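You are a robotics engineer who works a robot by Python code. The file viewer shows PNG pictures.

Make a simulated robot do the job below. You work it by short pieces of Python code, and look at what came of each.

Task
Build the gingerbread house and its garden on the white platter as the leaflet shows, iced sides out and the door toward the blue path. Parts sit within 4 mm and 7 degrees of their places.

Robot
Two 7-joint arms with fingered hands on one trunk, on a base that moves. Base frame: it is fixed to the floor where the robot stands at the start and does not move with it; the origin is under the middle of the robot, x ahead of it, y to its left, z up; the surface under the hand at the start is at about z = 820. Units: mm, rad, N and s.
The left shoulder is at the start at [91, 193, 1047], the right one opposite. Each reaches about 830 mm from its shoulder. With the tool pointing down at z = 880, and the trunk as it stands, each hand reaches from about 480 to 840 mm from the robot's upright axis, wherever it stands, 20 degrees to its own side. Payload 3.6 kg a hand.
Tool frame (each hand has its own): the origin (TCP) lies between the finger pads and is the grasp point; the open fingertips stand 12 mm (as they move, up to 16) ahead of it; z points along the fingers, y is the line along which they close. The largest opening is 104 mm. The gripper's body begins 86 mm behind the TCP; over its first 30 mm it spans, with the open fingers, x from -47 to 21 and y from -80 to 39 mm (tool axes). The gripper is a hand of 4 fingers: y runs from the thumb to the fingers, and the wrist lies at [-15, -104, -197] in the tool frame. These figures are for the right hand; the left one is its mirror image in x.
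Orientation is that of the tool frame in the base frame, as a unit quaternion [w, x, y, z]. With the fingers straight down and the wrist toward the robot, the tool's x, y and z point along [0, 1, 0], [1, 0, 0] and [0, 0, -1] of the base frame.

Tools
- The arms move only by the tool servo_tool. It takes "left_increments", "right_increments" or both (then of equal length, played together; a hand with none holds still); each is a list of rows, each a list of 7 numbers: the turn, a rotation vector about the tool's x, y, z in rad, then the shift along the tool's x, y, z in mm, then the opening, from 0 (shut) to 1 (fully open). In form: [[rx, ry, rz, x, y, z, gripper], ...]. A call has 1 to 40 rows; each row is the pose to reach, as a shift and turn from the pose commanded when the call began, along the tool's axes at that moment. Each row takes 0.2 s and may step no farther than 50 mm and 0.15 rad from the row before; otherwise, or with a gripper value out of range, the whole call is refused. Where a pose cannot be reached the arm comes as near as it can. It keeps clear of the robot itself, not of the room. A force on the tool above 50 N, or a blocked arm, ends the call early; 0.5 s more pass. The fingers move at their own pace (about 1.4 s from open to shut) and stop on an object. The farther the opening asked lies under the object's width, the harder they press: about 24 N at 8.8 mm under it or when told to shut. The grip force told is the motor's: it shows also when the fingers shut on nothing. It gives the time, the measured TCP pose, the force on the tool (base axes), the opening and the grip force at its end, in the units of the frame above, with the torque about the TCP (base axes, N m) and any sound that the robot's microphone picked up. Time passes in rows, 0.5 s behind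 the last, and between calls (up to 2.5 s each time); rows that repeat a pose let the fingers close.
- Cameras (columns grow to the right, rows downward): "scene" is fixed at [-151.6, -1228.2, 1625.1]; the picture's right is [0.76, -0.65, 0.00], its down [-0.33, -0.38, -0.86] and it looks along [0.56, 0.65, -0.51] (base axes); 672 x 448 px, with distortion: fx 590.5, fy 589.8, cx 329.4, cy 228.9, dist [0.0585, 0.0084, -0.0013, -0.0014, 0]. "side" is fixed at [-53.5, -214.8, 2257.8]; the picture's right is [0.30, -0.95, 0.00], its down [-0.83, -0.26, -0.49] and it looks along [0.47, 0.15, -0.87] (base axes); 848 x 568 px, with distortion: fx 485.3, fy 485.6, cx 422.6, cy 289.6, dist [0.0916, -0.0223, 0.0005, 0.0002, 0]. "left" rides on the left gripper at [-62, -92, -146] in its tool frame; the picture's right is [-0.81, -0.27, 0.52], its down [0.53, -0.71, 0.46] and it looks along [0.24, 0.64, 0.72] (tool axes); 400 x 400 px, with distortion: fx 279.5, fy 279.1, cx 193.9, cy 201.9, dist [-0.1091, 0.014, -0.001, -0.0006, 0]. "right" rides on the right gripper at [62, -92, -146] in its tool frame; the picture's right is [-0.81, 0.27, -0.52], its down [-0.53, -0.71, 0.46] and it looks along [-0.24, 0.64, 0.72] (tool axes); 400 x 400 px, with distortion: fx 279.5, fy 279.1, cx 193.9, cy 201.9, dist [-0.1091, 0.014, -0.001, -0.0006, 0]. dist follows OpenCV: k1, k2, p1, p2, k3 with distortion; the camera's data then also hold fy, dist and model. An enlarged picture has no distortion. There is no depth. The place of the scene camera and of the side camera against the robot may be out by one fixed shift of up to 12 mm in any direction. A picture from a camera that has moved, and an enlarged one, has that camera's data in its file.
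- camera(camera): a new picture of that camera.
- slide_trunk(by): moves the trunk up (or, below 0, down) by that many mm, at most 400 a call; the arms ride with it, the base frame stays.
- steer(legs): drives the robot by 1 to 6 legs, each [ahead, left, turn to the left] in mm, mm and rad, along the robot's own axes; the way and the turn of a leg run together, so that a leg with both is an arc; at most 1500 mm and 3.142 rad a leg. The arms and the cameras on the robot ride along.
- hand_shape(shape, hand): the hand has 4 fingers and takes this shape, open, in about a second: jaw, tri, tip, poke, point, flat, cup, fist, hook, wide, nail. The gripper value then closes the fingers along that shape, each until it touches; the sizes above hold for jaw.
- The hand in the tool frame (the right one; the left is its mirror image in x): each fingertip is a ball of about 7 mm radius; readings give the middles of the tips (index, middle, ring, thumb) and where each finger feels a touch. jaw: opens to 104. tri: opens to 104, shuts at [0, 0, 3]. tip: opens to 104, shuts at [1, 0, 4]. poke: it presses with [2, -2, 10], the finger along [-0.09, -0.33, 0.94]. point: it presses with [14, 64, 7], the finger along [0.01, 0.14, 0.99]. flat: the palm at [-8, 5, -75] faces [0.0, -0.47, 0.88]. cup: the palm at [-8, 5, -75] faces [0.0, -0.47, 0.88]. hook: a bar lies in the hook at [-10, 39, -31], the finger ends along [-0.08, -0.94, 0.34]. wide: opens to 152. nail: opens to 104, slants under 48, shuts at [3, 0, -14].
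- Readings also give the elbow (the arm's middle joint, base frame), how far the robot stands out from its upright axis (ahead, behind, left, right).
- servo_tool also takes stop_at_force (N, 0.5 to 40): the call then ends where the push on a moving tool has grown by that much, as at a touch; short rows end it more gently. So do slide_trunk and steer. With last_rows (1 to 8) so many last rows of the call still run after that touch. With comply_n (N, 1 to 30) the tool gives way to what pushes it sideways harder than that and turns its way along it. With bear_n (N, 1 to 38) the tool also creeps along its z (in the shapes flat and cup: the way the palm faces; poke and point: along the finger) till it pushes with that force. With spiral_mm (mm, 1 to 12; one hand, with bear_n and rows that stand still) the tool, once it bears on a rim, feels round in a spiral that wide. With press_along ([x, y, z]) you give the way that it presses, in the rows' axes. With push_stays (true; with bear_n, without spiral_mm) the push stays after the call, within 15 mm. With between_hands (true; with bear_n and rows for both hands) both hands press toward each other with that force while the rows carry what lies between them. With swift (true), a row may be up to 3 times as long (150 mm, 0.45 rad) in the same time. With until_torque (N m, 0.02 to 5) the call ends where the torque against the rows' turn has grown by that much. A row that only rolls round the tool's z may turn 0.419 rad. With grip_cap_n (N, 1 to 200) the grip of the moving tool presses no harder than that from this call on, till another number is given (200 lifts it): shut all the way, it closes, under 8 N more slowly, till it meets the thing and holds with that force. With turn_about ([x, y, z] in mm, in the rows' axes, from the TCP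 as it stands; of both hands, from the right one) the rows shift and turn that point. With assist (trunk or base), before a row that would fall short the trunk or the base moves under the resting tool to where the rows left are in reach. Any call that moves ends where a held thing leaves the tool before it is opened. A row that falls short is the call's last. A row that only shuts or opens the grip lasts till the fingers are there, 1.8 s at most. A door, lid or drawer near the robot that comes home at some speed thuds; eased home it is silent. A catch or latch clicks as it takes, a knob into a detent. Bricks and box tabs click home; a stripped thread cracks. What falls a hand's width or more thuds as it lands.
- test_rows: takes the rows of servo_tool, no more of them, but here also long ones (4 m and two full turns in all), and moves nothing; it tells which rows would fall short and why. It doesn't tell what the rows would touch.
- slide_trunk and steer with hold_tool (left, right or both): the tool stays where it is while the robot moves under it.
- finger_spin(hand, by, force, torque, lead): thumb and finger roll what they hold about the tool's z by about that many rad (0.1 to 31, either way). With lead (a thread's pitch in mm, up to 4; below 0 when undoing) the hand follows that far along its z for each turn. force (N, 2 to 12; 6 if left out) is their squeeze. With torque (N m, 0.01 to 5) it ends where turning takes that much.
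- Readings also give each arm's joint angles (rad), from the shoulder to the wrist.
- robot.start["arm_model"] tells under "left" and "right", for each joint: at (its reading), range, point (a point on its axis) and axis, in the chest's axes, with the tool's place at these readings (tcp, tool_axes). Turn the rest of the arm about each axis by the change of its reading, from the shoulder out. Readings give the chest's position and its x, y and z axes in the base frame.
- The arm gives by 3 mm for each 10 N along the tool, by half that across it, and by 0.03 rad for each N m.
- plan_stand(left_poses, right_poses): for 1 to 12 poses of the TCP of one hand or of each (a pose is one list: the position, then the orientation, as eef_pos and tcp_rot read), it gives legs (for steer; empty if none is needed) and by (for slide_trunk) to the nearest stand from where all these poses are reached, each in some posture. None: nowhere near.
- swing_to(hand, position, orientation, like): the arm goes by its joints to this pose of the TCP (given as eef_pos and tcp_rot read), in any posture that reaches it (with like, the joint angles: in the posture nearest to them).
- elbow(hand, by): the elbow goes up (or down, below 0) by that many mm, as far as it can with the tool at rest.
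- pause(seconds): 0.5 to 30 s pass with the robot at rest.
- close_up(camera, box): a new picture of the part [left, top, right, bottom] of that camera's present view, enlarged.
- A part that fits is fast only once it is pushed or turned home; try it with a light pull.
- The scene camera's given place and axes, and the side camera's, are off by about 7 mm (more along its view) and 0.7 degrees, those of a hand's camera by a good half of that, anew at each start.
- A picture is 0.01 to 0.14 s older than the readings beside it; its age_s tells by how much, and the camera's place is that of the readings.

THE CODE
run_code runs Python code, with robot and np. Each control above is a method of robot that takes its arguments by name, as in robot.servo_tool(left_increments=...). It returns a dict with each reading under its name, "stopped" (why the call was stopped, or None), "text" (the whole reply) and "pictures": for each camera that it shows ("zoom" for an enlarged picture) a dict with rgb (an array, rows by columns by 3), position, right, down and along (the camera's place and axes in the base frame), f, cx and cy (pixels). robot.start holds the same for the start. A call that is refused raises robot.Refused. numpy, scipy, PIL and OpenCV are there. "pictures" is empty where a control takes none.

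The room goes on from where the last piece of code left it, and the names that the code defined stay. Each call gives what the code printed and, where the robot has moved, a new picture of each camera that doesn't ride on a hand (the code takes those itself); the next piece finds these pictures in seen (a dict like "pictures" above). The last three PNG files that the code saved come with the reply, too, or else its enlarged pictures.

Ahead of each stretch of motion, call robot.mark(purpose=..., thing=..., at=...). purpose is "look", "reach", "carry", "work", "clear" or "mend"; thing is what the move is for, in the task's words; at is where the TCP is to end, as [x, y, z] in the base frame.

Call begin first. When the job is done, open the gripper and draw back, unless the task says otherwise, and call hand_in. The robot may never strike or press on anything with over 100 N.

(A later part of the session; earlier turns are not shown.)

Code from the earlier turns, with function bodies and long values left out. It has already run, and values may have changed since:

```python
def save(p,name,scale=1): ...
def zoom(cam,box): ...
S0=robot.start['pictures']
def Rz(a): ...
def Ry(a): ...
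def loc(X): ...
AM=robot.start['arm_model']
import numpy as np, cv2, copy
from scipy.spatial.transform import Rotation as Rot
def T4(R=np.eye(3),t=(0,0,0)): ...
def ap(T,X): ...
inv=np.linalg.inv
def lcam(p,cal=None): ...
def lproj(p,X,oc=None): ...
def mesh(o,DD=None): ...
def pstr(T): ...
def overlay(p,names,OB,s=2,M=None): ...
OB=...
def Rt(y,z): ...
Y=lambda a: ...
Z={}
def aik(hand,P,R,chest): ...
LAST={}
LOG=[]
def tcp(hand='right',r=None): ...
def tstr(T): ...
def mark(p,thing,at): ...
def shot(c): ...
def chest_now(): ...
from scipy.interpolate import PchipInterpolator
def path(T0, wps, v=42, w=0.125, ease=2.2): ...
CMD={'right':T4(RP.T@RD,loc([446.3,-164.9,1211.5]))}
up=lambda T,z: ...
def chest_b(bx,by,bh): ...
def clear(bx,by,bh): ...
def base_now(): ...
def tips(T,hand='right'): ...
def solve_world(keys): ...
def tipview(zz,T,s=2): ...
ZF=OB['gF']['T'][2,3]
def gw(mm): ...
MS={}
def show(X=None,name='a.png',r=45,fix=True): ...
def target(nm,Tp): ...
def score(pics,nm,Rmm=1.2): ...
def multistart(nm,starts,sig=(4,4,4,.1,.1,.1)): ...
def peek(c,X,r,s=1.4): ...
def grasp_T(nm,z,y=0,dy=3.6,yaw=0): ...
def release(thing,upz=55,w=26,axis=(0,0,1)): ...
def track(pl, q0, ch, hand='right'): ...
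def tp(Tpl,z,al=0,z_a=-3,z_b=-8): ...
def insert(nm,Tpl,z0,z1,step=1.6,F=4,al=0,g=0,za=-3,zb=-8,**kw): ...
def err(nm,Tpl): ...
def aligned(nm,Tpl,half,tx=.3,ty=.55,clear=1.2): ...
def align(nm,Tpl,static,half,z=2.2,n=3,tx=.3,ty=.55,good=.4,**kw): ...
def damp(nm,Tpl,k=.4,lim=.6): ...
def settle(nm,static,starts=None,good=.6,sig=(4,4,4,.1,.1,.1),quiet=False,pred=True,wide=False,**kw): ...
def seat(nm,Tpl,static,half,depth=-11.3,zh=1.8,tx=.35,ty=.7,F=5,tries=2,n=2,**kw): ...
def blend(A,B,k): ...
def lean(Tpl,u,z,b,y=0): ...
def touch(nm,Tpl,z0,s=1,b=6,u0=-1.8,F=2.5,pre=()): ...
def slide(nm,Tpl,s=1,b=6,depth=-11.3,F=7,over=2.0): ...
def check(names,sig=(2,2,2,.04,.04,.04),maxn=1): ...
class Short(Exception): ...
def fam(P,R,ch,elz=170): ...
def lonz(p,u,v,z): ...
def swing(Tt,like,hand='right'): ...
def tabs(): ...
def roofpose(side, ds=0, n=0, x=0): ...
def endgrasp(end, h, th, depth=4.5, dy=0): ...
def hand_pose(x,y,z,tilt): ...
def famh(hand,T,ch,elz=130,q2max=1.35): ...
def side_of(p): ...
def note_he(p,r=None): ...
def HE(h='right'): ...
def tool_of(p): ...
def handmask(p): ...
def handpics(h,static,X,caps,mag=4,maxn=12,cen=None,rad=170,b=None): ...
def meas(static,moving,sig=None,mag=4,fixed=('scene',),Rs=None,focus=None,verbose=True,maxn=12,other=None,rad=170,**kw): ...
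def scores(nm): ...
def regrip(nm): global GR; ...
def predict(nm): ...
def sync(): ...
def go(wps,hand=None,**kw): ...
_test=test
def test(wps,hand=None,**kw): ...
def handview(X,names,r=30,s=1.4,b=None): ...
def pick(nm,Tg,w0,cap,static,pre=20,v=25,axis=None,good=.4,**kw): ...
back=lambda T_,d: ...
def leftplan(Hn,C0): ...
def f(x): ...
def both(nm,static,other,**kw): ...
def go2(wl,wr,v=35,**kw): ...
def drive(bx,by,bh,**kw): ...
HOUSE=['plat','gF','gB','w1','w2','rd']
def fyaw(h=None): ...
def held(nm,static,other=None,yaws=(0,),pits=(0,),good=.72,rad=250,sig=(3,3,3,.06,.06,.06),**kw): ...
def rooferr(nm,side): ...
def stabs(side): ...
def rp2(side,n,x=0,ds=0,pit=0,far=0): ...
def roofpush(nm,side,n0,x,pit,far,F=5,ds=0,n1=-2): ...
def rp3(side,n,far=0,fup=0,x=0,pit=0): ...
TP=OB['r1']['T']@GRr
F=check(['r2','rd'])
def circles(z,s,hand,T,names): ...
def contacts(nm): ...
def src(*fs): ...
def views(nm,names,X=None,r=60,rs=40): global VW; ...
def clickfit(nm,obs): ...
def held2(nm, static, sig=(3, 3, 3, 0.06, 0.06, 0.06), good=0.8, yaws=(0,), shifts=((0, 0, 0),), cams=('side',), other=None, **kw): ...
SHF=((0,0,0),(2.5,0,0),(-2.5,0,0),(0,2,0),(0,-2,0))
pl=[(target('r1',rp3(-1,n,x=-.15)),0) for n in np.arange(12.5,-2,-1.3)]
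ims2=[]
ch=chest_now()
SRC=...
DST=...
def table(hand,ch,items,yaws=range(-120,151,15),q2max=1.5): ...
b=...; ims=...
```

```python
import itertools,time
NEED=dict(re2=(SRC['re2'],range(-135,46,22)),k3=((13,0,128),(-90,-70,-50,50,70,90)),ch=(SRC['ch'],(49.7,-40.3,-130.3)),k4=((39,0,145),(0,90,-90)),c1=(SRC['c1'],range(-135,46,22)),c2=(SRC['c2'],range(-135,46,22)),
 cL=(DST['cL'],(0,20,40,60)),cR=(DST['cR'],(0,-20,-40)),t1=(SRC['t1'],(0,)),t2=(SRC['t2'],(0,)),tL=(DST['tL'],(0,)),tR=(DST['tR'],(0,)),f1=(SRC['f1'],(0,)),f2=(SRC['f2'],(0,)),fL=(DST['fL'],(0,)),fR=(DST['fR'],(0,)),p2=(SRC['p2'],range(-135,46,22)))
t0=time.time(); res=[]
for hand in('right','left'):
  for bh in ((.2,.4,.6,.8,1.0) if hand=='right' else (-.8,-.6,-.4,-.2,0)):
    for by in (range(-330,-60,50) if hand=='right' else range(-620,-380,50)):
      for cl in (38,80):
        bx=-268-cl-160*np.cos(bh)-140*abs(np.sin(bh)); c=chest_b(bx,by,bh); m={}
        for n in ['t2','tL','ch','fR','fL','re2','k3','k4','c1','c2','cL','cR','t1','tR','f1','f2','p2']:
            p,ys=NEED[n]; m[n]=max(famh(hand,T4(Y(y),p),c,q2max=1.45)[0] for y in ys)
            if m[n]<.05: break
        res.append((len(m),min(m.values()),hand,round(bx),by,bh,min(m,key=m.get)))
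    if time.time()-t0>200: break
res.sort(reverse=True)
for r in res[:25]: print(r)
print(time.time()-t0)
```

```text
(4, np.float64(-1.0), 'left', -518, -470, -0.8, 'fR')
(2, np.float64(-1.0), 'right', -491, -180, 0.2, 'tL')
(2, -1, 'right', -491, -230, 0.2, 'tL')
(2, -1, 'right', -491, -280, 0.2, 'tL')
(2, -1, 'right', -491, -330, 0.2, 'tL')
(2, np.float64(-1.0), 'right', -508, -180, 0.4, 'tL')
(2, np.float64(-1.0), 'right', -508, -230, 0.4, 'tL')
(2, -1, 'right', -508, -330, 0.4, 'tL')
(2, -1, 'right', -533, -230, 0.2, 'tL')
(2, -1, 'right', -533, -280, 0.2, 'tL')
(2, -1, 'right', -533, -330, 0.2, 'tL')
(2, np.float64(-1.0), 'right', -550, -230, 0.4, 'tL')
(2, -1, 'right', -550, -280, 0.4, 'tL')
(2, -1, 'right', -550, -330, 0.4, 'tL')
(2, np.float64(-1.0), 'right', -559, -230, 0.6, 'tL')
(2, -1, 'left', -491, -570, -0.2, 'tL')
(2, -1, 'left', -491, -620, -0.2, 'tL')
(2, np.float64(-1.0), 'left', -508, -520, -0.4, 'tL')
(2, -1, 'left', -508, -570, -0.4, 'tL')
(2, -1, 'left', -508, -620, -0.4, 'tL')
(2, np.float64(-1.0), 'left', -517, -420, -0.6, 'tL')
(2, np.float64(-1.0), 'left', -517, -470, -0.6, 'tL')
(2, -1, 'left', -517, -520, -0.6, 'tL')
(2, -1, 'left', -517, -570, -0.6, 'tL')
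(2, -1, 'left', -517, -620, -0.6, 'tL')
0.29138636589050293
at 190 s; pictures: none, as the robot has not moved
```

```python
def TY(yaw,tilt=0): return Y(yaw)@Ry(np.radians(tilt))
def bestm(hand,p,ys,c,ts=(0,),q2max=1.45): return max((famh(hand,T4(TY(y,t),p),c,q2max=q2max)[0],y,t) for y in ys for t in ts)
res=[]; t0=time.time()
for hand in('right','left'):
  for bh in (np.arange(.3,1.31,.15) if hand=='right' else np.arange(-1.2,-.1,.15)):
    for by in (range(-400,-60,40) if hand=='right' else range(-620,-300,40)):
      for cl in (38,70,100):
        bx=-268-cl-160*np.cos(bh)-140*abs(np.sin(bh)); c=chest_b(bx,by,bh); m={}
        for n,ts in (('t',(-30,-20,-10,0,10,20,30)),('f',(-20,-10,0,10,20))):
            for a,b in ((('t2','tR'),('t1','tL')) if n=='t' else (('f2','fR'),('f1','fL'))):
                m[a+b]=max((min(bestm(hand,NEED[a][0],(0,),c,(t,))[0],bestm(hand,NEED[b][0],(0,),c,(t,))[0]),t) for t in ts)
            if min(v[0] for v in m.values())<.02: break
        else:
            for n in ['ch','re2','k3','k4','c1','c2','cL','cR','p2']: m[n]=bestm(hand,*NEED[n],c)[:2]
        res.append((len(m),round(float(min(v[0] for v in m.values())),2),hand,round(bx),by,round(bh,2),{k:(round(float(v[0]),2),v[1]) for k,v in m.items()}))
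res.sort(key=lambda r:r[:2],reverse=True)
for r in res[:14]: print(r)
print(time.time()-t0)
```

```text
(4, -1.0, 'right', -543, -240, np.float64(0.45), {'t2tR': (0.38, -30), 't1tL': (0.15, 30), 'f2fR': (0.13, -10), 'f1fL': (-1.0, 20)})
(4, -1.0, 'right', -543, -200, np.float64(0.45), {'t2tR': (0.35, -10), 't1tL': (0.1, 20), 'f2fR': (-0.0, -20), 'f1fL': (-1.0, 20)})
(4, -1.0, 'right', -543, -160, np.float64(0.45), {'t2tR': (0.37, -20), 't1tL': (0.05, 10), 'f2fR': (-1.0, 20), 'f1fL': (-1.0, 20)})
(4, -1.0, 'right', -539, -320, np.float64(1.05), {'t2tR': (0.14, 20), 't1tL': (0.14, 30), 'f2fR': (-1.0, 20), 'f1fL': (-1.0, 20)})
(4, -1.0, 'right', -526, -360, np.float64(1.2), {'t2tR': (0.02, 20), 't1tL': (0.02, 20), 'f2fR': (-1.0, 20), 'f1fL': (-1.0, 20)})
(4, -1.0, 'right', -494, -200, np.float64(1.2), {'t2tR': (0.16, -30), 't1tL': (0.13, -30), 'f2fR': (-1.0, 20), 'f1fL': (0.14, 10)})
(4, -1.0, 'right', -526, -200, np.float64(1.2), {'t2tR': (0.07, -30), 't1tL': (0.14, -30), 'f2fR': (-1.0, 20), 'f1fL': (0.11, 20)})
(4, -1.0, 'left', -532, -580, np.float64(-0.3), {'t2tR': (0.66, -30), 't1tL': (0.07, 20), 'f2fR': (-1.0, 20), 'f1fL': (-1.0, 20)})
(2, 0.02, 'right', -556, -400, np.float64(1.2), {'t2tR': (0.02, 30), 't1tL': (0.14, 30)})
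(2, 0.01, 'right', -569, -200, np.float64(1.05), {'t2tR': (0.01, -20), 't1tL': (0.04, -10)})
(2, 0.0, 'right', -500, -160, np.float64(0.3), {'t2tR': (0.43, -10), 't1tL': (0.0, 20)})
(2, 0.0, 'right', -569, -160, np.float64(1.05), {'t2tR': (0.0, -30), 't1tL': (0.02, -20)})
(2, 0.0, 'right', -494, -360, np.float64(1.2), {'t2tR': (0.08, 20), 't1tL': (0.0, 20)})
(2, 0.0, 'right', -494, -320, np.float64(1.2), {'t2tR': (0.0, 10), 't1tL': (0.09, 10)})
37.63842582702637
at 190 s; pictures: none, as the robot has not moved
```

```python
ANY=range(-135,91,25)
def pairs(hand,c):
    m={}; B=lambda p,ys,ts=(0,):bestm(hand,p,ys,c,ts)
    sg=1 if hand=='left' else -1
    def plate(a,b,ts): return max((min(B(SRC[a],(0,),(t,))[0],B(DST[b],(0,),(t,))[0]),t) for t in ts)
    m['re2']=min(B(SRC['re2'],ANY)[0],B((13,0,128),(-90,-70,-55,55,70,90))[0])
    m['ch']=min(B(SRC['ch'],(49.7,-40.3,-130.3))[0],B((39,0,145),(0,90,-90))[0])
    m['cL']=min(B(SRC['c1'],ANY)[0],B(DST['cL'],(0,20,40,60))[0]); m['cR']=min(B(SRC['c2'],ANY)[0],B(DST['cR'],(0,-20,-40))[0])
    ts=(-30,-15,0,15,30); m['tL']=plate('t1','tL',ts)[0]; m['tR']=plate('t2','tR',ts)[0]
    m['gN']=min(B((-100,26,12),(90*sg,),(0,))[0],B((-100,-26,12),(90*sg,),(0,))[0])
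    m['gF']=min(B((-140,26,12),ANY)[0],B((-140,-26,12),ANY)[0])
    m['y1']=B(SRC['y1'],ANY)[0]; m['y2']=B(SRC['y2'],(-110,-90,-70,-50,50,70,90))[0]; m['p1']=B(SRC['p1'],ANY)[0]; m['p2']=B(SRC['p2'],ANY)[0]
    ts=(-20,0,20); m['fL']=max(plate('f1','fL',ts)[0],plate('f2','fL',ts)[0]); m['fR']=max(plate('f2','fR',ts)[0],plate('f1','fR',ts)[0])
    return m
t0=time.time(); TB=[]
for hand in('right','left'):
  for bh in (np.arange(.3,1.25,.15) if hand=='right' else np.arange(-.75,.2,.15)):
    for by in (range(-360,-100,50) if hand=='right' else range(-660,-390,50)):
      for cl in (40,90):
        bx=-268-cl-160*np.cos(bh)-140*abs(np.sin(bh)); TB.append((hand,round(bx),by,round(float(bh),2),pairs(hand,chest_b(bx,by,bh))))
print(time.time()-t0)
for hand in('right','left'):
    L=sorted([r for r in TB if r[0]==hand],key=lambda r:-sum(min(max(v,0),.25) for v in r[4].values()))
    print(hand,'               ',' '.join('%4s'%k for k in L[0][4]))
    for r in L[:12]: print('%5d %5d %5.2f      '%r[1:4],' '.join('%4.2f'%v if v>0 else '   .' for v in r[4].values()))
```

```text
103.30655074119568
right                  re2   ch   cL   cR   tL   tR   gN   gF   y1   y2   p1   p2   fL   fR
 -552  -210  0.30          .    . 0.52 0.50    . 0.42    . 0.45 0.58 0.96 0.78 0.36    . 0.38
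 -552  -160  0.30          .    . 0.51 0.46    . 0.23    . 0.45 0.63 0.98 0.71 0.44    . 0.19
 -552  -110  0.30       0.04    . 0.60 0.41    . 0.05    . 0.41 0.70 0.90 0.60 0.35 0.12 0.12
 -552  -260  0.30          .    .    . 0.57    . 0.31    . 0.48 0.57 0.99 0.69 0.36    . 0.39
 -563  -260  0.45          .    . 0.32 0.34    . 0.43    . 0.48 0.52 0.98 0.53    .    . 0.23
 -502  -110  0.30          .    . 0.44 0.36    . 0.29    . 0.43 0.52 0.70 0.35 0.22    .    .
 -502  -260  0.30          .    .    . 0.51    . 0.39    . 0.43 0.46 0.78 0.51 0.20    . 0.26
 -563  -310  0.45          .    .    . 0.32    . 0.41    . 0.50 0.53 0.88 0.60 0.17    . 0.28
 -502  -210  0.30          .    . 0.52 0.36    . 0.38    . 0.45 0.42 0.89 0.44    .    . 0.04
 -563  -210  0.45          .    . 0.34 0.42    . 0.39    . 0.45 0.55 0.77 0.43    .    . 0.04
 -502  -160  0.30          .    . 0.36 0.40    . 0.37    . 0.42 0.45 0.78 0.34    .    . 0.01
 -552  -310  0.30          .    .    . 0.40    . 0.36    .    . 0.57 0.91 0.62 0.40    . 0.29
left                  re2   ch   cL   cR   tL   tR   gN   gF   y1   y2   p1   p2   fL   fR
 -518  -610  0.00       0.72 0.37 0.67 0.65    . 0.44 0.72 0.91 0.83 0.93 0.82 0.80 0.53 0.60
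 -468  -660  0.00       0.58 0.47 0.55 0.82    . 0.72 0.73 0.52 0.78 0.88 0.76 0.71 0.46    .
 -518  -660  0.00       0.52    . 0.30 0.80    . 0.47 0.65 0.89 0.86 0.96 0.86 0.85 0.35 0.59
 -468  -610  0.00       0.67 0.54 0.82 0.69    . 0.69 0.61 0.47 0.78 0.86 0.74 0.79 0.36    .
 -487  -660  0.15       0.57 0.02 0.37 0.64    . 0.01 0.69 0.92 0.88 0.95 0.84 0.75 0.42 0.58
 -537  -610 -0.15       0.77 0.38 0.64 0.77    . 0.68 0.67 0.41 0.83 0.89 0.78 0.90 0.02    .
 -537  -560 -0.15       0.75 0.54 0.84 0.68    . 0.64 0.55 0.42 0.81 0.91 0.80 0.83    .    .
 -537  -660 -0.15       0.50    . 0.24 0.73    . 0.68 0.63 0.56 0.85 0.93 0.83 0.87 0.26    .
 -468  -560  0.00       0.61    . 0.69 0.54    . 0.55 0.53 0.61 0.73 0.86 0.74 0.70 0.08    .
 -518  -560  0.00       0.68    . 0.65    .    .    . 0.61 0.90 0.82 0.93 0.80 0.75 0.62 0.59
 -487  -610  0.15       0.68    . 0.64    .    .    . 0.67 0.95 0.81 0.92 0.81 0.74 0.53 0.62
 -537  -610  0.15       0.52    . 0.47    .    .    . 0.69 0.98 0.90 0.99 0.85 0.77 0.56 0.80
at 190 s; pictures: none, as the robot has not moved
```

```python
def mB(c):
    B=lambda p,ys,ts=(0,):bestm('left',p,ys,c,ts)
    m=dict(re1=B(SRC['re1'],(-10,0,8)),gr=B(SRC['gr'],(85,92)),re2=B(SRC['re2'],range(-90,1,30)),ch=B(SRC['ch'],(-40.3,)),k1=B((-39,0,128),(60,75)),k4=B((39,0,145),(0,90)),
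      c1=B(SRC['c1'],(-45,-20)),c2=B(SRC['c2'],(-45,-20)),cL=B(DST['cL'],(45,)),cR=B(DST['cR'],(-45,-37)),t1=B(SRC['t1'],(0,),(-30,-15,0)),t2=B(SRC['t2'],(0,),(-30,-15,0)),tR=B(DST['tR'],(0,),(-30,-15,0)))
    return m
L=[]
for bh in (-.2,-.1,0,.1):
  for by in (-570,-600,-630,-660):
    for cl in (45,70,95):
        bx=-268-cl-160*np.cos(bh)-140*abs(np.sin(bh)); m=mB(chest_b(bx,by,bh)); L.append((min(v[0] for v in m.values()),sum(min(v[0],.4) for v in m.values()),round(bx),by,bh,m))
L.sort(key=lambda r:-r[1])
for r in L[:8]: print(r[2:5],{k:(round(float(v[0]),2),)+tuple(v[1:]) for k,v in r[5].items()})
c=chest_b(-518,-610,0); table('left',c,{**SRC,**DST})
```

```text
(-523, -600, 0) {'re1': (0.24, -10, 0), 'gr': (0.51, 85, 0), 're2': (0.56, -90, 0), 'ch': (0.49, -40.3, 0), 'k1': (0.81, 60, 0), 'k4': (0.38, 90, 0), 'c1': (0.75, -45, 0), 'c2': (0.6, -45, 0), 'cL': (0.67, 45, 0), 'cR': (0.86, -37, 0), 't1': (0.68, 0, -30), 't2': (0.55, 0, -30), 'tR': (0.99, 0, 0)}
(-486, -630, 0.1) {'re1': (0.25, -10, 0), 'gr': (0.49, 85, 0), 're2': (0.46, -90, 0), 'ch': (0.38, -40.3, 0), 'k1': (0.88, 60, 0), 'k4': (0.39, 90, 0), 'c1': (0.7, -45, 0), 'c2': (0.59, -45, 0), 'cL': (0.58, 45, 0), 'cR': (0.8, -37, 0), 't1': (0.69, 0, -30), 't2': (0.58, 0, -30), 'tR': (0.97, 0, 0)}
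(-536, -570, -0.1) {'re1': (0.13, 8, 0), 'gr': (0.47, 92, 0), 're2': (0.59, -90, 0), 'ch': (0.51, -40.3, 0), 'k1': (0.67, 60, 0), 'k4': (0.54, 90, 0), 'c1': (0.78, -45, 0), 'c2': (0.62, -45, 0), 'cL': (0.82, 45, 0), 'cR': (0.92, -37, 0), 't1': (0.72, 0, -30), 't2': (0.59, 0, -30), 'tR': (0.97, 0, 0)}
(-523, -630, 0) {'re1': (0.3, -10, 0), 'gr': (0.52, 85, 0), 're2': (0.51, -90, 0), 'ch': (0.4, -40.3, 0), 'k1': (0.87, 60, 0), 'k4': (0.18, 90, 0), 'c1': (0.76, -45, 0), 'c2': (0.69, -45, 0), 'cL': (0.47, 45, 0), 'cR': (0.7, -37, 0), 't1': (0.77, 0, -30), 't2': (0.64, 0, -30), 'tR': (0.88, 0, 0)}
(-511, -630, 0.1) {'re1': (0.31, -10, 0), 'gr': (0.51, 85, 0), 're2': (0.54, -90, 0), 'ch': (0.43, -40.3, 0), 'k1': (0.89, 60, 0), 'k4': (0.12, 90, 0), 'c1': (0.72, -45, 0), 'c2': (0.57, -45, 0), 'cL': (0.47, 45, 0), 'cR': (0.7, -37, 0), 't1': (0.65, 0, -30), 't2': (0.51, 0, -30), 'tR': (0.87, 0, 0)}
(-486, -660, 0.1) {'re1': (0.32, -10, 0), 'gr': (0.51, 85, 0), 're2': (0.41, -90, 0), 'ch': (0.29, -40.3, 0), 'k1': (0.86, 60, 0), 'k4': (0.17, 90, 0), 'c1': (0.65, -45, 0), 'c2': (0.69, -45, 0), 'cL': (0.35, 45, 0), 'cR': (0.62, -37, 0), 't1': (0.78, 0, -30), 't2': (0.66, 0, -30), 'tR': (0.85, 0, 0)}
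(-511, -600, -0.1) {'re1': (-1.0, 8, 0), 'gr': (0.46, 85, 0), 're2': (0.45, -90, 0), 'ch': (0.41, -40.3, 0), 'k1': (0.68, 60, 0), 'k4': (0.58, 90, 0), 'c1': (0.68, -45, 0), 'c2': (0.74, -45, 0), 'cL': (0.74, 45, 0), 'cR': (0.8, -45, 0), 't1': (0.84, 0, -30), 't2': (0.74, 0, -30), 'tR': (0.97, 0, 0)}
(-536, -600, -0.1) {'re1': (-1.0, 8, 0), 'gr': (0.48, 85, 0), 're2': (0.53, -90, 0), 'ch': (0.46, -40.3, 0), 'k1': (0.73, 60, 0), 'k4': (0.39, 90, 0), 'c1': (0.78, -45, 0), 'c2': (0.72, -45, 0), 'cL': (0.65, 45, 0), 'cR': (0.84, -37, 0), 't1': (0.81, 0, -30), 't2': (0.68, 0, -30), 'tR': (0.99, 0, 0)}
      -120  -105   -90   -75   -60   -45   -30   -15     0    15    30    45    60    75    90   105   120   135   150
re1   0.73  0.79  0.75  0.66  0.56  0.46  0.36     .     .  0.16  0.15  0.16  0.20  0.27  0.19  0.06     .  0.06  0.18
gr       .     .  0.33  0.56  0.75  0.92  1.01  0.90  0.82  0.79  0.79  0.73  0.60  0.55  0.49  0.44  0.35  0.28     .
y1    0.71  0.80  0.87  0.76  0.65  0.54  0.44  0.36  0.30  0.26  0.26  0.29  0.35  0.35  0.21  0.09     .     .  0.14
y2    0.78  0.89  0.93  0.80  0.69  0.59  0.51  0.47  0.45  0.48  0.50  0.44  0.38  0.25  0.14  0.01     .  0.04  0.19
p1    0.84  0.78  0.68  0.57  0.46  0.37  0.30  0.25  0.23  0.25  0.29  0.36  0.26  0.13  0.00     .  0.09  0.23  0.36
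p2    0.85  0.76  0.65  0.55  0.46  0.41  0.39  0.40  0.44  0.38  0.14     .     .     .     .     .     .     .     .
re2   0.74  0.63  0.52  0.44  0.37  0.33  0.33  0.36  0.25     .     .     .     .     .     .     .     .     .     .
ch    0.57  0.62  0.59  0.51  0.46  0.45     .     .     .     .     .     .     .     .     .     .     .     .     .
c1    0.56  0.66  0.74  0.78  0.80  0.78  0.74  0.68  0.58  0.37     .     .     .     .     .     .     .     .     .
c2       .  0.51  0.59  0.64  0.65  0.63  0.59  0.52     .     .     .     .     .     .     .     .     .     .     .
t1       .     .     .  0.53  0.58  0.59  0.57  0.52     .     .     .     .     .     .     .     .     .     .     .
t2       .     .     .     .     .     .     .     .     .     .     .     .     .     .     .     .     .     .     .
f1    0.86  0.90  0.78  0.66  0.56  0.47  0.41  0.38  0.39  0.43  0.45  0.39  0.27  0.15  0.02     .  0.04  0.19  0.31
f2    0.65  0.81  0.97  0.95  0.83  0.73  0.66  0.62  0.62  0.64  0.55  0.48  0.45  0.33  0.22     .     .     .     .
k1       .     .     .     .     .     .  0.18  0.49  0.70  0.85  0.95  1.00  0.85  0.69  0.57  0.48  0.41  0.22     .
k4       .     .     .     .     .     .     .     .  0.26  0.48  0.60  0.64  0.63  0.54  0.37  0.03     .     .     .
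cL       .     .     .     .     .     .     .     .     .  0.33  0.52  0.63  0.67  0.64  0.55  0.38  0.06     .     .
cR       .     .  0.07  0.33  0.54  0.73  0.90  1.01  0.88  0.78  0.71  0.68  0.69  0.63  0.51  0.43  0.39  0.37  0.29
tL       .     .     .     .     .     .     .     .     .     .     .     .     .     .     .     .     .     .     .
tR       .     .     .     .  0.12  0.44  0.67  0.84  0.98  0.99  0.94  0.93  0.81  0.67  0.57  0.50  0.44  0.28     .
gLn      .     .     .     .     .     .     .  0.37  0.61  0.77  0.89  0.96  0.98  0.96  0.80  0.70  0.59  0.35     .
gRf      .     .     .     .  0.23  0.47  0.68  0.86  0.99     .  0.84  0.78  0.76  0.73  0.72  0.58  0.52  0.45  0.39
fL       .     .     .     .     .     .     .     .  0.16  0.45  0.63  0.74  0.79  0.79  0.73  0.62  0.43  0.11     .
fR    0.32  0.38  0.48  0.61  0.76  0.90  0.86     .     .     .  0.59  0.55  0.54  0.58  0.55  0.47  0.41  0.30  0.18
at 190 s; pictures: none, as the robot has not moved
```

```python
print('scene at',lcam(S0['scene'])[0].round(),'side at',lcam(S0['side'])[0].round())
def shoulder(hand,c): return c[0]+c[1]@Z[hand][2][1]
print(shoulder('right',chest_now()),shoulder('left',chest_now()),loc(LAST['right_elbow']),tstr(CMD['right']),tstr(tcp('right')))
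Sh=shoulder('right',chest_now()); TR0=tcp('right')
def rotS(T,a,dz=0,pull=0):
    M=T4(Rz(np.radians(a)),Sh)@T4(np.eye(3),-Sh)@T; d=M[:3,3]-Sh; d[2]=0; M[:3,3]+=[0,0,dz]; M[:3,3]-=d/np.linalg.norm(d)*pull; return M
im=S0['scene']['rgb'].copy(); im=cv2.resize(im,None,fx=2,fy=2)
for a,dz,pull,col in((-60,0,0,(255,0,0)),(-70,-200,40,(0,255,0)),(-90,-300,80,(0,128,255))):
    w=[(rotS(TR0,a*k,dz*max(0,2*k-1),pull*k),gw(25)) for k in(.25,.5,.75,1)]; tr=track(path(TR0,w),LAST['right_joint angles'],chest_now(),'right')
    print(a,tstr(w[-1][0]),min(t[1] for t in tr),tr[-1][0].round(2),tr[-1][2].round(),len(tr),test(w,'right')[:200])
    b=base_now(); M=T4(Rz(0),[-523,-600,0])@inv(T4(Rz(b[2]),[b[0],b[1],0]))
    P=np.array([Sh,tr[-1][2],ap(w[-1][0],[-15,-104,-197]),w[-1][0][:3,3]])
    for PP,th in((P,1),(ap(M,P),4)):
        u=(lproj(S0['scene'],PP)*2).astype(np.int32); cv2.polylines(im,[u],False,col,th)
save(im,'a.png')
```

```text
scene at [ -591. -1401.   782.] side at [-730. -388. 1413.]
[-465.2 -631.9  375.3] [-534.2 -252.9  375.3] [-168.4 -699.8  454.8] [75.3 -477.0 265.5 | yaw -91.7 p 41.8 r -1.4] [75.4 -476.7 264.5 | yaw -91.6 p 41.8 r -1.5]
-60 [-60.5 -1022.5 264.5 | yaw -151.6 p 41.8 r -1.5] 0.17558184593530513 [ 2.7  1.5 -1.9  1.1 -1.6  1.8 -0.8] [-367. -929.  399.] 16 every row is in reach
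-70 [-158.0 -1054.5 64.5 | yaw -161.6 p 41.8 r -1.5] 0.3665249533240036 [ 0.7  1.9 -1.1  1.3 -0.9  0.9 -0.8] [-417. -934.  441.] 19 every row is in reach
-90 [-332.1 -1095.6 -35.5 | yaw 178.4 p 41.8 r -1.5] 0.22458959387399258 [ 1.3  1.9 -2.1  1.4 -0.6  0.5 -1. ] [-478. -942.  416.] 24 every row is in reach
at 190 s; pictures: scene, side, a.png
```

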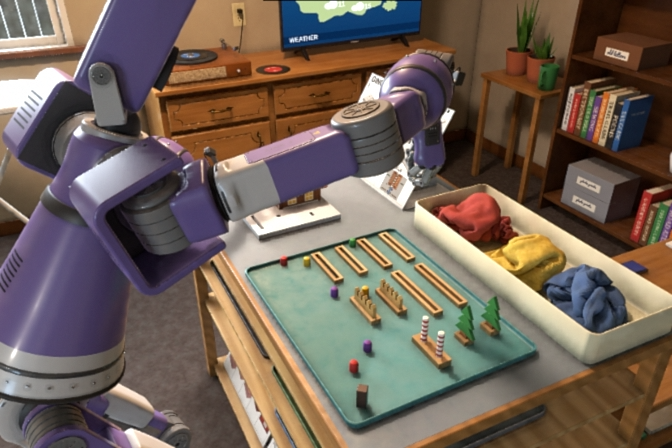

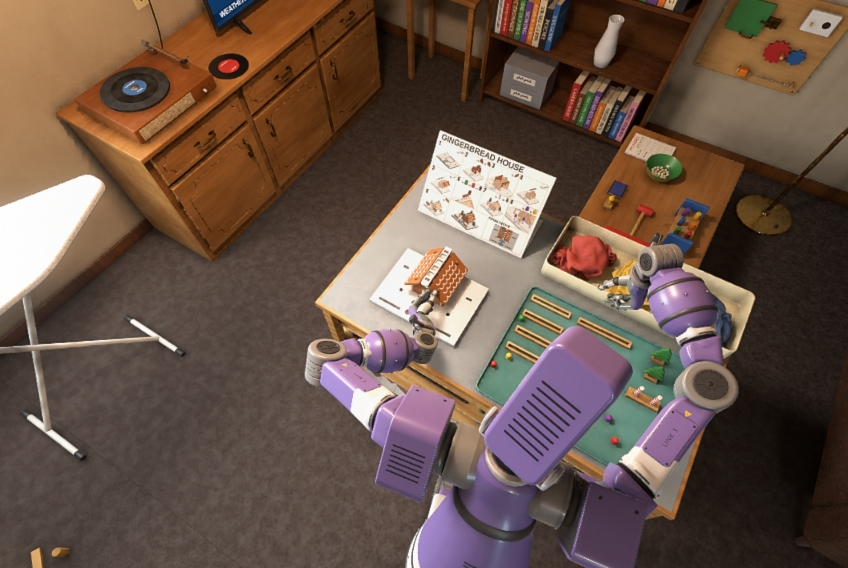

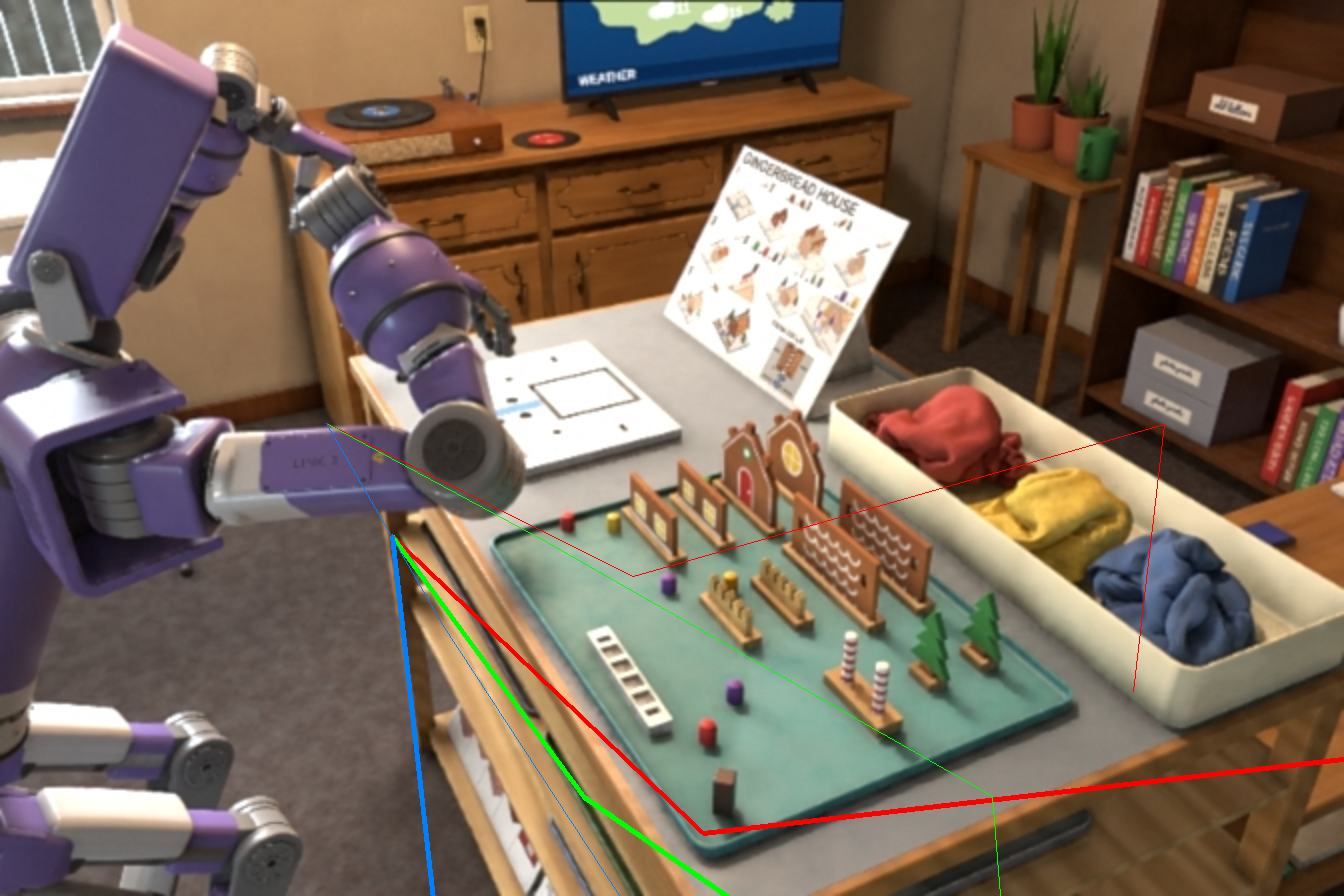

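```python
seenw=set()
for L_ in LOG:
    for h in('left','right'):
        if L_.get(h+'_shape')=='tri':
            k=(h,round(L_[h+'_gripper_width']/1.5))
            if k not in seenw: seenw.add(k); print(h,L_[h+'_gripper_width'],L_[h+'_grip_force'],np.array(L_[h+'_fingertips']).tolist())
```

```text
right 102.2 0.0 [[9.0, 58.0, 3.2], [-8.7, 58.7, 4.4], [-25.9, -7.2, -50.5], [0.4, -59.3, 2.6]]
right 31.0 0.0 [[8.5, 23.0, 4.3], [-9.9, 23.4, 4.4], [-24.4, -6.8, -55.2], [-0.2, -23.0, 2.8]]
right 23.7 0.1 [[8.2, 18.6, 3.6], [-9.5, 19.4, 2.6], [-24.4, -6.8, -55.2], [0.0, -19.3, 2.8]]
right 0.2 10.2 [[8.3, 5.1, 5.1], [-8.1, 5.7, 3.5], [-25.8, -7.6, -57.6], [-0.3, -13.4, 1.9]]
right 0.8 10.1 [[9.0, 2.9, 4.1], [-8.1, 5.7, 3.5], [-25.6, -4.7, -66.0], [-0.3, -13.4, 1.9]]
right 25.8 0.0 [[9.3, 20.1, 4.3], [-9.1, 20.0, 4.3], [-24.8, -7.4, -54.7], [-0.4, -20.6, 2.6]]
right 3.7 10.4 [[8.7, 7.9, 4.7], [-9.0, 7.7, 4.4], [-24.7, -7.0, -57.9], [0.7, -9.9, 3.1]]
right 26.3 0.0 [[8.6, 20.5, 3.8], [-9.0, 20.6, 4.4], [-25.0, -7.5, -55.1], [0.1, -21.1, 3.2]]
right 33.6 0.1 [[9.5, 23.5, 3.9], [-9.2, 25.1, 3.2], [-25.0, -7.1, -56.4], [0.5, -25.2, 3.8]]
right 34.5 0.1 [[8.8, 24.8, 3.9], [-9.2, 25.1, 3.2], [-25.0, -7.1, -56.4], [0.5, -25.2, 3.8]]
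right 20.1 15.9 [[8.8, 17.3, 3.1], [-9.2, 16.4, 4.0], [-25.5, -7.5, -58.5], [1.3, -16.6, 2.9]]
right 37.6 0.1 [[8.1, 26.3, 4.2], [-7.8, 25.2, 4.8], [-24.5, -7.1, -55.9], [0.1, -27.1, 3.5]]
right 28.9 0.2 [[9.0, 21.9, 4.4], [-8.6, 22.2, 4.1], [-24.8, -7.0, -54.8], [0.5, -22.9, 2.8]]
left 102.1 0.0 [[-8.6, 57.8, 2.9], [8.9, 59.3, 4.7], [24.7, -7.4, -50.2], [-0.1, -58.2, 1.9]]
left 27.1 0.0 [[-9.9, 20.1, 3.7], [9.0, 19.7, 4.6], [25.2, -7.6, -54.8], [0.5, -20.5, 3.0]]
left 21.6 0.1 [[-8.9, 18.6, 4.3], [9.5, 18.2, 4.1], [25.2, -7.6, -54.8], [0.5, -19.1, 2.6]]
left 0.8 21.2 [[-9.1, 5.8, 4.0], [7.7, 7.7, 3.8], [25.7, -7.2, -61.6], [-0.9, -8.7, 3.1]]
left 2.5 21.5 [[-8.8, 7.1, 4.3], [13.6, 4.7, 2.2], [24.9, -4.8, -65.8], [-0.8, -10.2, 2.6]]
right 21.5 0.1 [[7.9, 18.2, 4.1], [-8.9, 17.5, 3.7], [-25.0, -7.4, -56.0], [-0.4, -18.1, 2.9]]
left 0.4 21.1 [[-8.3, 4.9, 2.8], [5.1, 7.8, 3.9], [24.9, -4.8, -65.8], [-0.2, -8.7, 3.0]]
left 22.8 0.1 [[-8.6, 19.2, 3.7], [8.2, 19.0, 4.3], [24.8, -7.2, -54.6], [-0.2, -20.1, 3.1]]
at 190 s; pictures: none, as the robot has not moved
```

```python
def gT(nm,yaw,z=14.,tilt=0,dy=-.5):
    p=OB[nm]['T'][:3,3]; return T4(TY(yaw,tilt),[p[0],p[1],ZF+z])@T4(np.eye(3),[0,dy,-3.7])
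T0=CMD['left'].copy(); Tg=gT('re1',-5); Tb=T4(np.eye(3),[-32,0,0])@T0
wl=[(Tb,gw(22)),(T4(blend(T0,Tg,.35)[:3,:3],[-140,-110,85]),gw(22)),(up(Tg,48),gw(22)),(up(Tg,24),gw(22))]
wr=[(rotS(TR0,-55*k,-80*max(0,2*k-1)),gw(25)) for k in(.25,.5,.75,1)]; CMD['right']=TR0.copy()
s1,s2=test(wl),test(wr,'right'); print(s1,s2)
tr=track(path(T0,wl),LAST['left_joint angles'],chest_now(),'left'); print([round(float(t[1]),2) for t in tr],[round(float(t[0][1]),2) for t in tr])
assert s1.startswith('every') and s2.startswith('every')
mark('clear','right roof panel',Tb[:3,3]); go([(T0,gw(22))]); print(LAST['left_fingertips'])
go([(Tb,gw(22))],v=16)
mark('reach','red gumdrop',Tg[:3,3]); go2(wl[1:],wr,v=38)
F=check(['r1']); rooferr('r1',-1); save(np.hstack([cv2.resize(overlay(p,HOUSE+['r1','r2'],OB,1),(840,560)) for p in F]),'a.png')
```

```text
left hand would fall short: row 12, 13, 14, 15, 16, 17, 18, 19, 20, 21, 22, 23, 24 (row 12: joint 3, 7 at its end (1 is at the shoulder); short by 16.0 mm and 0.122 rad; another posture of the arm reaches the last pose; with assist the robot looks for a place from which the rows are in reach) every row is in reach
[0.46, 0.41, 0.39, 0.37, 0.35, 0.33, 0.29, 0.16, 0.02, -0.13, -0.13, -0.14, -0.23, -0.3, -0.33, -0.35, -0.36, -0.37, -0.38, -0.39, -0.41, -0.44, -0.46, -0.47] [1.22, 1.28, 1.33, 1.36, 1.38, 1.39, 1.4, 1.4, 1.41, 1.41, 1.36, 1.26, 1.07, 0.94, 0.8, 0.66, 0.51, 0.37, 0.23, 0.09, -0.04, -0.18, -0.24, -0.25]
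Traceback (most recent call last):
  File "code120", line 8, in <module>
    assert s1.startswith('every') and s2.startswith('every')
           ^^^^^^^^^^^^^^^^^^^^^^^^^^^^^^^^^^^^^^^^^^^^^^^^^
AssertionError
at 190 s; pictures: scene, side
```

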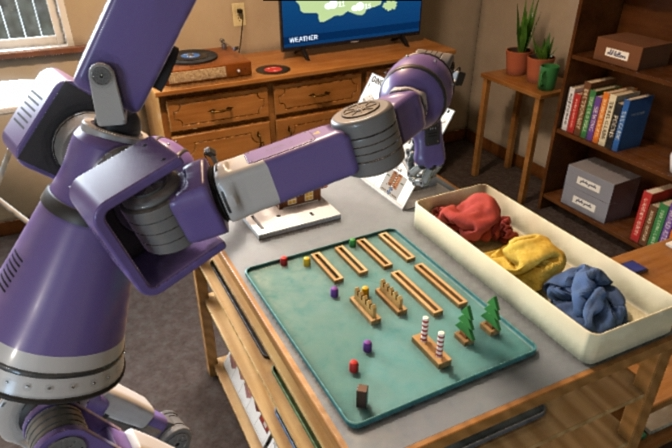

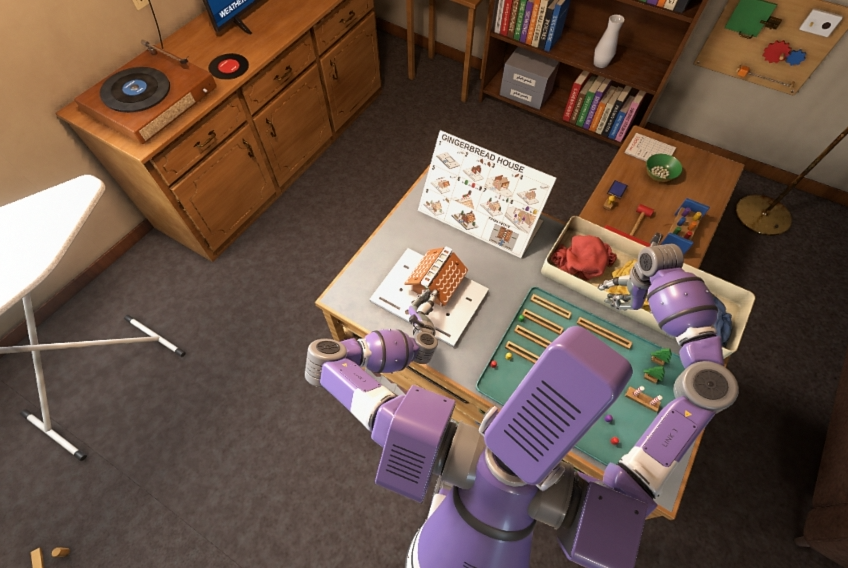

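```python
def famb(hand,T,ch,sg6,elz=130,q2max=1.45):
    o=aik(hand,T[:3,3],T[:3,:3],ch)
    if o is None: return -1,None,None
    Q,mg,El=o; mg=np.where((El[:,2]>elz)&(Q[:,5]*sg6>0)&(Q[:,2]<0.6)&(Q[:,1]>-0.2)&(Q[:,1]<q2max)&(Q[:,0]>0),mg,-1); i=mg.argmax(); return mg[i],Q[i],El[i]
cA=chest_now(); cB=chest_b(-523,-600,0)
for nm,c,p in(('A re1',cA,SRC['re1']),('A k1',cA,DST['k1']),('B gr',cB,SRC['gr']),('B k1',cB,DST['k1']),('B ch',cB,SRC['ch']),('B t2',cB,SRC['t2'])):
    print(nm)
    for y in(-90,-45,0,45,90,135):
        o=[famb('left',T4(Y(y),p),c,s) for s in(-1,1)]
        print('  %4d'%y,' | '.join('%.2f %s'%(m,np.round(q,1).tolist()) if m>0 else '.' for m,q,e in o))
```

```text
A re1
   -90 0.80 [1.3, 0.7, -1.1, 1.7, 1.6, -1.2, -1.0] | 0.80 [1.3, 0.7, -1.1, 1.7, -1.6, 1.2, 2.1]
   -45 0.48 [0.7, 0.6, -0.6, 2.0, 0.8, -1.2, -0.2] | 0.44 [1.9, 0.9, -2.0, 2.0, -2.3, 0.5, -2.6]
     0 0.33 [0.8, 0.6, -0.9, 2.2, 0.2, -1.4, 0.9] | 0.13 [1.9, 0.7, -2.2, 2.2, -2.7, 1.1, -1.3]
    45 0.41 [1.9, 0.4, -2.1, 2.1, 0.8, -1.6, 2.5] | 0.41 [1.9, 0.4, -2.1, 2.1, -2.4, 1.6, -0.7]
    90 0.08 [1.7, 0.3, -1.8, 1.7, 1.1, -1.9, 2.9] | 0.39 [2.0, 0.2, -2.2, 1.7, -1.8, 1.6, -0.1]
   135 0.14 [1.8, 0.2, -1.9, 1.4, 1.6, -1.8, -2.9] | 0.40 [2.0, 0.1, -2.2, 1.4, -1.3, 1.6, 0.2]
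A k1
   -90 . | .
   -45 0.59 [1.5, 0.9, -0.7, 1.0, 1.6, -1.4, -1.0] | 0.59 [1.5, 0.9, -0.7, 1.0, -1.6, 1.4, 2.2]
     0 1.00 [1.5, 1.1, -1.1, 1.5, 1.2, -1.0, 0.2] | 0.20 [1.1, 0.4, 0.2, 1.5, -2.7, 1.6, 2.8]
    45 0.77 [2.0, 1.0, -1.8, 1.6, 0.9, -1.2, 1.4] | 0.66 [2.0, 1.0, -1.8, 1.6, -2.2, 1.2, -1.7]
    90 0.46 [2.2, 0.7, -2.1, 1.3, 1.2, -1.5, 2.1] | 0.46 [2.2, 0.7, -2.1, 1.3, -1.9, 1.5, -1.1]
   135 0.23 [2.1, 0.4, -2.2, 0.7, 1.6, -1.8, 2.4] | 0.23 [2.1, 0.4, -2.2, 0.7, -1.5, 1.8, -0.8]
B gr
   -90 0.32 [1.3, 0.5, -0.4, 0.8, 1.3, -1.7, -1.7] | 0.32 [1.3, 0.5, -0.4, 0.8, -1.8, 1.7, 1.5]
   -45 0.92 [1.0, 0.8, -0.5, 1.4, 1.3, -1.1, -0.7] | 0.65 [0.9, 0.6, -0.1, 1.4, -2.1, 1.3, 2.4]
     0 0.83 [0.8, 0.7, -0.3, 1.7, 0.6, -1.2, 0.4] | 0.50 [1.7, 1.1, -1.7, 1.7, -2.4, 0.7, -2.1]
    45 0.71 [1.8, 0.9, -1.8, 1.7, 0.7, -1.3, 1.9] | 0.48 [1.9, 0.8, -2.0, 1.7, -2.4, 1.2, -1.2]
    90 0.48 [1.9, 0.6, -2.0, 1.3, 1.2, -1.5, 2.4] | 0.48 [1.9, 0.6, -2.0, 1.3, -2.0, 1.5, -0.7]
   135 0.24 [1.8, 0.4, -1.9, 0.7, 1.5, -1.8, 2.7] | 0.24 [1.8, 0.4, -1.9, 0.7, -1.6, 1.8, -0.4]
B k1
   -90 . | .
   -45 . | .
     0 0.74 [0.8, 1.2, 0.1, 1.2, 1.3, -1.2, -0.4] | 0.46 [0.9, 0.8, 0.5, 1.2, -2.4, 1.5, 2.5]
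    45 0.89 [0.9, 1.4, -0.4, 1.5, 1.0, -1.1, 0.9] | 0.67 [0.9, 1.4, -0.4, 1.5, -2.2, 1.1, -2.3]
    90 0.58 [2.2, 1.3, -2.0, 1.3, 1.0, -1.4, 1.7] | 0.58 [2.2, 1.3, -2.0, 1.3, -2.1, 1.4, -1.4]
   135 0.24 [2.0, 0.9, -1.8, 0.7, 1.2, -1.8, 2.1] | 0.24 [2.0, 0.9, -1.8, 0.7, -1.9, 1.8, -1.0]
B ch
   -90 0.61 [1.4, 0.2, -1.5, 1.9, 1.0, -1.0, 0.1] | 0.44 [2.0, 0.1, -2.1, 1.9, -2.1, 0.5, -2.5]
   -45 0.49 [1.1, 0.1, -1.4, 2.0, 0.3, -1.5, 0.8] | 0.29 [2.0, -0.1, -2.1, 2.0, -2.6, 1.1, -1.4]
     0 0.20 [1.6, -0.2, -1.9, 1.9, 0.6, -1.8, 2.1] | 0.20 [1.6, -0.2, -1.9, 1.9, -2.5, 1.8, -1.1]
    45 . | .
    90 . | .
   135 . | .
B t2
   -90 . | .
   -45 0.27 [1.5, -0.1, -0.9, 0.7, 0.8, -1.0, -0.2] | 0.11 [1.4, -0.2, -0.7, 0.7, -2.5, 1.0, 2.9]
     0 0.25 [1.7, -0.2, -1.5, 0.8, 0.7, -1.1, 1.1] | 0.25 [1.7, -0.2, -1.5, 0.8, -2.4, 1.1, -2.0]
    45 . | .
    90 . | .
   135 . | .
at 190 s; pictures: none, as the robot has not moved
```

```python
q0=np.array(LAST['left_joint angles']); res=[]; t0=time.time()
Rr=MS['T'][:3,:3]; TPr=T4(TP[:3,:3],[0,0,0])
for a in (.3,.45,.6):
  for k in (.3,.5,.7):
    for pos in([-110,-170,110],[-70,-230,120],[-120,-230,110],[-60,-290,110]):
        Rm=blend(blend(T0,Tg,a),TPr,k)[:3,:3]
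        w=[(Tb,gw(22)),(T4(blend(T0,T4(Rm,pos),.3)[:3,:3],[-125,-85,100]),gw(22)),(T4(Rm,pos),gw(22)),(up(Tg,48),gw(22)),(up(Tg,24),gw(22))]
        pl=path(T0,w); tr=track(pl,q0,cA,'left')
        if any(t is None for t in tr): continue
        Qs=np.array([q0]+[t[0] for t in tr]); res.append((round(float(min(t[1] for t in tr)),2),round(float(np.abs(np.diff(Qs,axis=0)).max()),2),len(pl),a,k,pos,Qs[-1].round(1).tolist(),w))
res.sort(key=lambda r:-(min(r[0],.25)*40-r[2]*.2-r[1]*4))
for r in res[:8]: print(r[:-1],test(r[-1])[:150])
print(time.time()-t0)
```

```text
(0.18, 0.26, 26, 0.3, 0.7, [-110, -170, 110], [1.6, 0.8, -1.8, 2.2, -2.7, 1.2, -1.7]) every row is in reach
(0.18, 0.26, 26, 0.6, 0.7, [-70, -230, 120], [2.0, 0.7, -2.1, 2.2, -2.7, 1.1, -1.5]) every row is in reach
(0.18, 0.26, 26, 0.6, 0.7, [-120, -230, 110], [1.6, 0.8, -1.7, 2.2, -2.7, 1.2, -1.8]) every row is in reach
(0.18, 0.33, 26, 0.45, 0.7, [-70, -230, 120], [1.6, 0.8, -1.8, 2.2, -2.7, 1.2, -1.7]) every row is in reach
(0.17, 0.43, 26, 0.6, 0.7, [-60, -290, 110], [1.5, 0.8, -1.6, 2.2, -2.7, 1.3, -1.9]) every row is in reach
(0.17, 0.57, 25, 0.6, 0.5, [-110, -170, 110], [1.5, 0.8, -1.6, 2.2, -2.7, 1.3, -1.9]) every row is in reach
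(0.15, 0.44, 26, 0.45, 0.7, [-120, -230, 110], [1.3, 0.8, -1.4, 2.2, -2.7, 1.3, -2.0]) every row is in reach
(0.18, 0.93, 26, 0.45, 0.7, [-110, -170, 110], [1.6, 0.8, -1.8, 2.2, -2.7, 1.2, -1.7]) every row is in reach
10.294903039932251
at 190 s; pictures: scene, side
```

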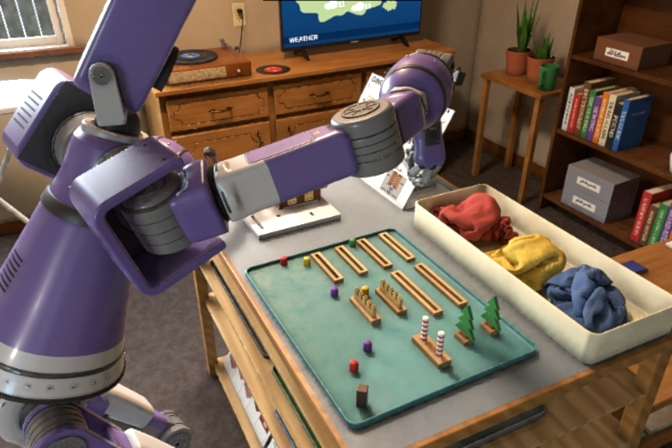

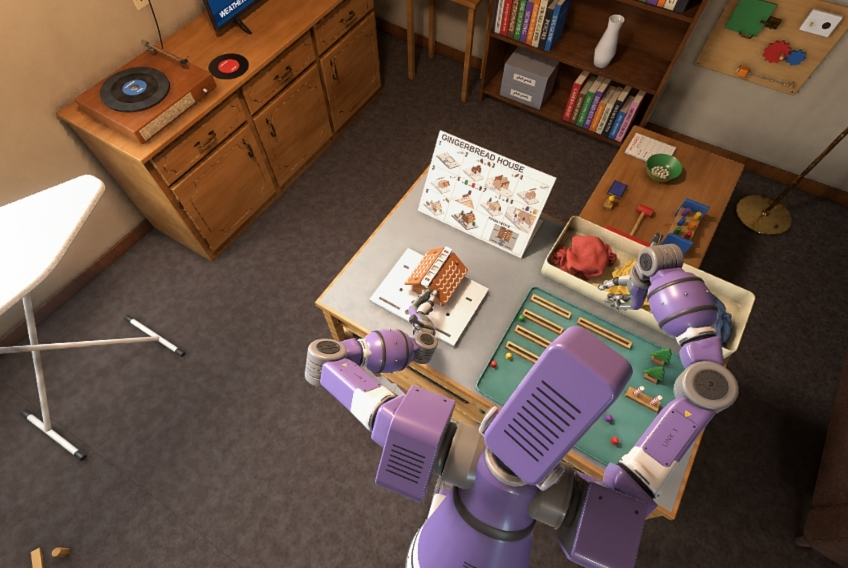

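```python
def fk(hand,q,ch):
    P0,R0_,pts,axs=Z[hand]; M=np.eye(4)
    for i in range(7): R=Rot.from_rotvec(axs[i]*q[i]).as_matrix(); M=M@T4(R,pts[i]-R@pts[i])
    return T4(ch[1],ch[0])@M@T4(R0_,P0)
print(tstr(fk('left',q0,cA)),tstr(T0))
qb=track([(Tb,0)],q0,cA,'left')[0][0]; qe=famb('left',up(Tg,48),cA,-1)[1]; print(qb.round(2),qe.round(2))
HP=np.array([[9,20,11],[-9,20,11],[0,-20,10],[25,-7,-55],[0,52,-40],[0,40,-90],[-24,39,-116],[47,39,-116],[47,-80,-116],[-24,-80,-116],[-75,-100,-146],[-62,-92,-165],[15,-104,-197]],float)
ks=np.linspace(0,1,9); pos=PchipInterpolator([0,.25,.5,.75,1],[Tb[:3,3],[-128,-85,100],[-140,-170,105],[-150,-255,88],up(Tg,48)[:3,3]])
w=[]
for k in ks[1:]:
    Tq=fk('left',qb+(qe-qb)*k,cA); Tw=T4(Tq[:3,:3] if k<1 else Tg[:3,:3],pos(k)); w.append((Tw,gw(22))); X=ap(Tw,HP); print(tstr(Tq),X.min(0).round(),X.max(0).round())
w.append((up(Tg,24),gw(22))); wl=[(Tb,gw(22))]+w
pl=path(T0,wl,w=.14); tr=track(pl,q0,cA,'left'); print(len(pl),[round(float(t[1]),2) for t in tr],tr[-1][0].round(1),test(wl,w=.14)[:300])
```

```text
[-77.7 -30.2 88.8 | yaw 89.7 p 41.9 r -89.3] [-77.0 -29.4 88.0 | yaw 89.9 p 41.8 r -89.3]
[ 1.2  1.3 -1.6  2.1 -0.3 -1.2 -2.2] [ 0.8  0.6 -0.8  2.3  0.4 -1.6  0.7]
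[-100.4 -48.4 90.9 | yaw 86.9 p 64.7 r -105.8] [-310. -152.   27.] [-106.  -35.  199.]
[-98.8 -68.3 85.9 | yaw 24.4 p 83.1 r 178.6] [-312. -189.   44.] [-112.  -71.  182.]
[-102.7 -92.5 74.7 | yaw -50.8 p 67.0 r 89.3] [-321. -245.   56.] [-116. -113.  206.]
[-110.9 -123.3 60.6 | yaw -52.7 p 45.8 r 70.7] [-321. -296.   77.] [-119. -151.  235.]
[-121.7 -161.1 47.8 | yaw -46.8 p 26.7 r 55.7] [-319. -332.   78.] [-123. -196.  256.]
[-133.5 -204.6 40.4 | yaw -36.4 p 11.3 r 39.3] [-308. -360.   70.] [-119. -237.  267.]
[-144.5 -250.5 41.3 | yaw -21.9 p 1.8 r 20.4] [-287. -356.   58.] [-108. -248.  266.]
[-153.4 -294.5 51.3 | yaw -5.0 p -0.0 r 0.0] [-260. -360.   40.] [-102. -241.  248.]
30 [0.46, 0.4, 0.38, 0.35, 0.32, 0.29, 0.27, 0.24, 0.22, 0.2, 0.18, 0.17, 0.15, 0.14, 0.14, 0.13, 0.14, 0.14, 0.14, 0.15, 0.16, 0.17, 0.18, 0.18, 0.19, 0.2, 0.21, 0.23, 0.26, 0.28] [ 0.8  0.6 -0.8  2.2  0.3 -1.5  0.7] left hand would fall short: row 25, 26, 27, 28, 29, 30 (row 25: joint 3, 7 at its end (1 is at the shoulder); short by 1.0 mm and 1.658 rad; another posture of the arm reaches the last pose; with assist the robot looks for a place from which the rows are in reach)
at 190 s; pictures: scene, side
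```

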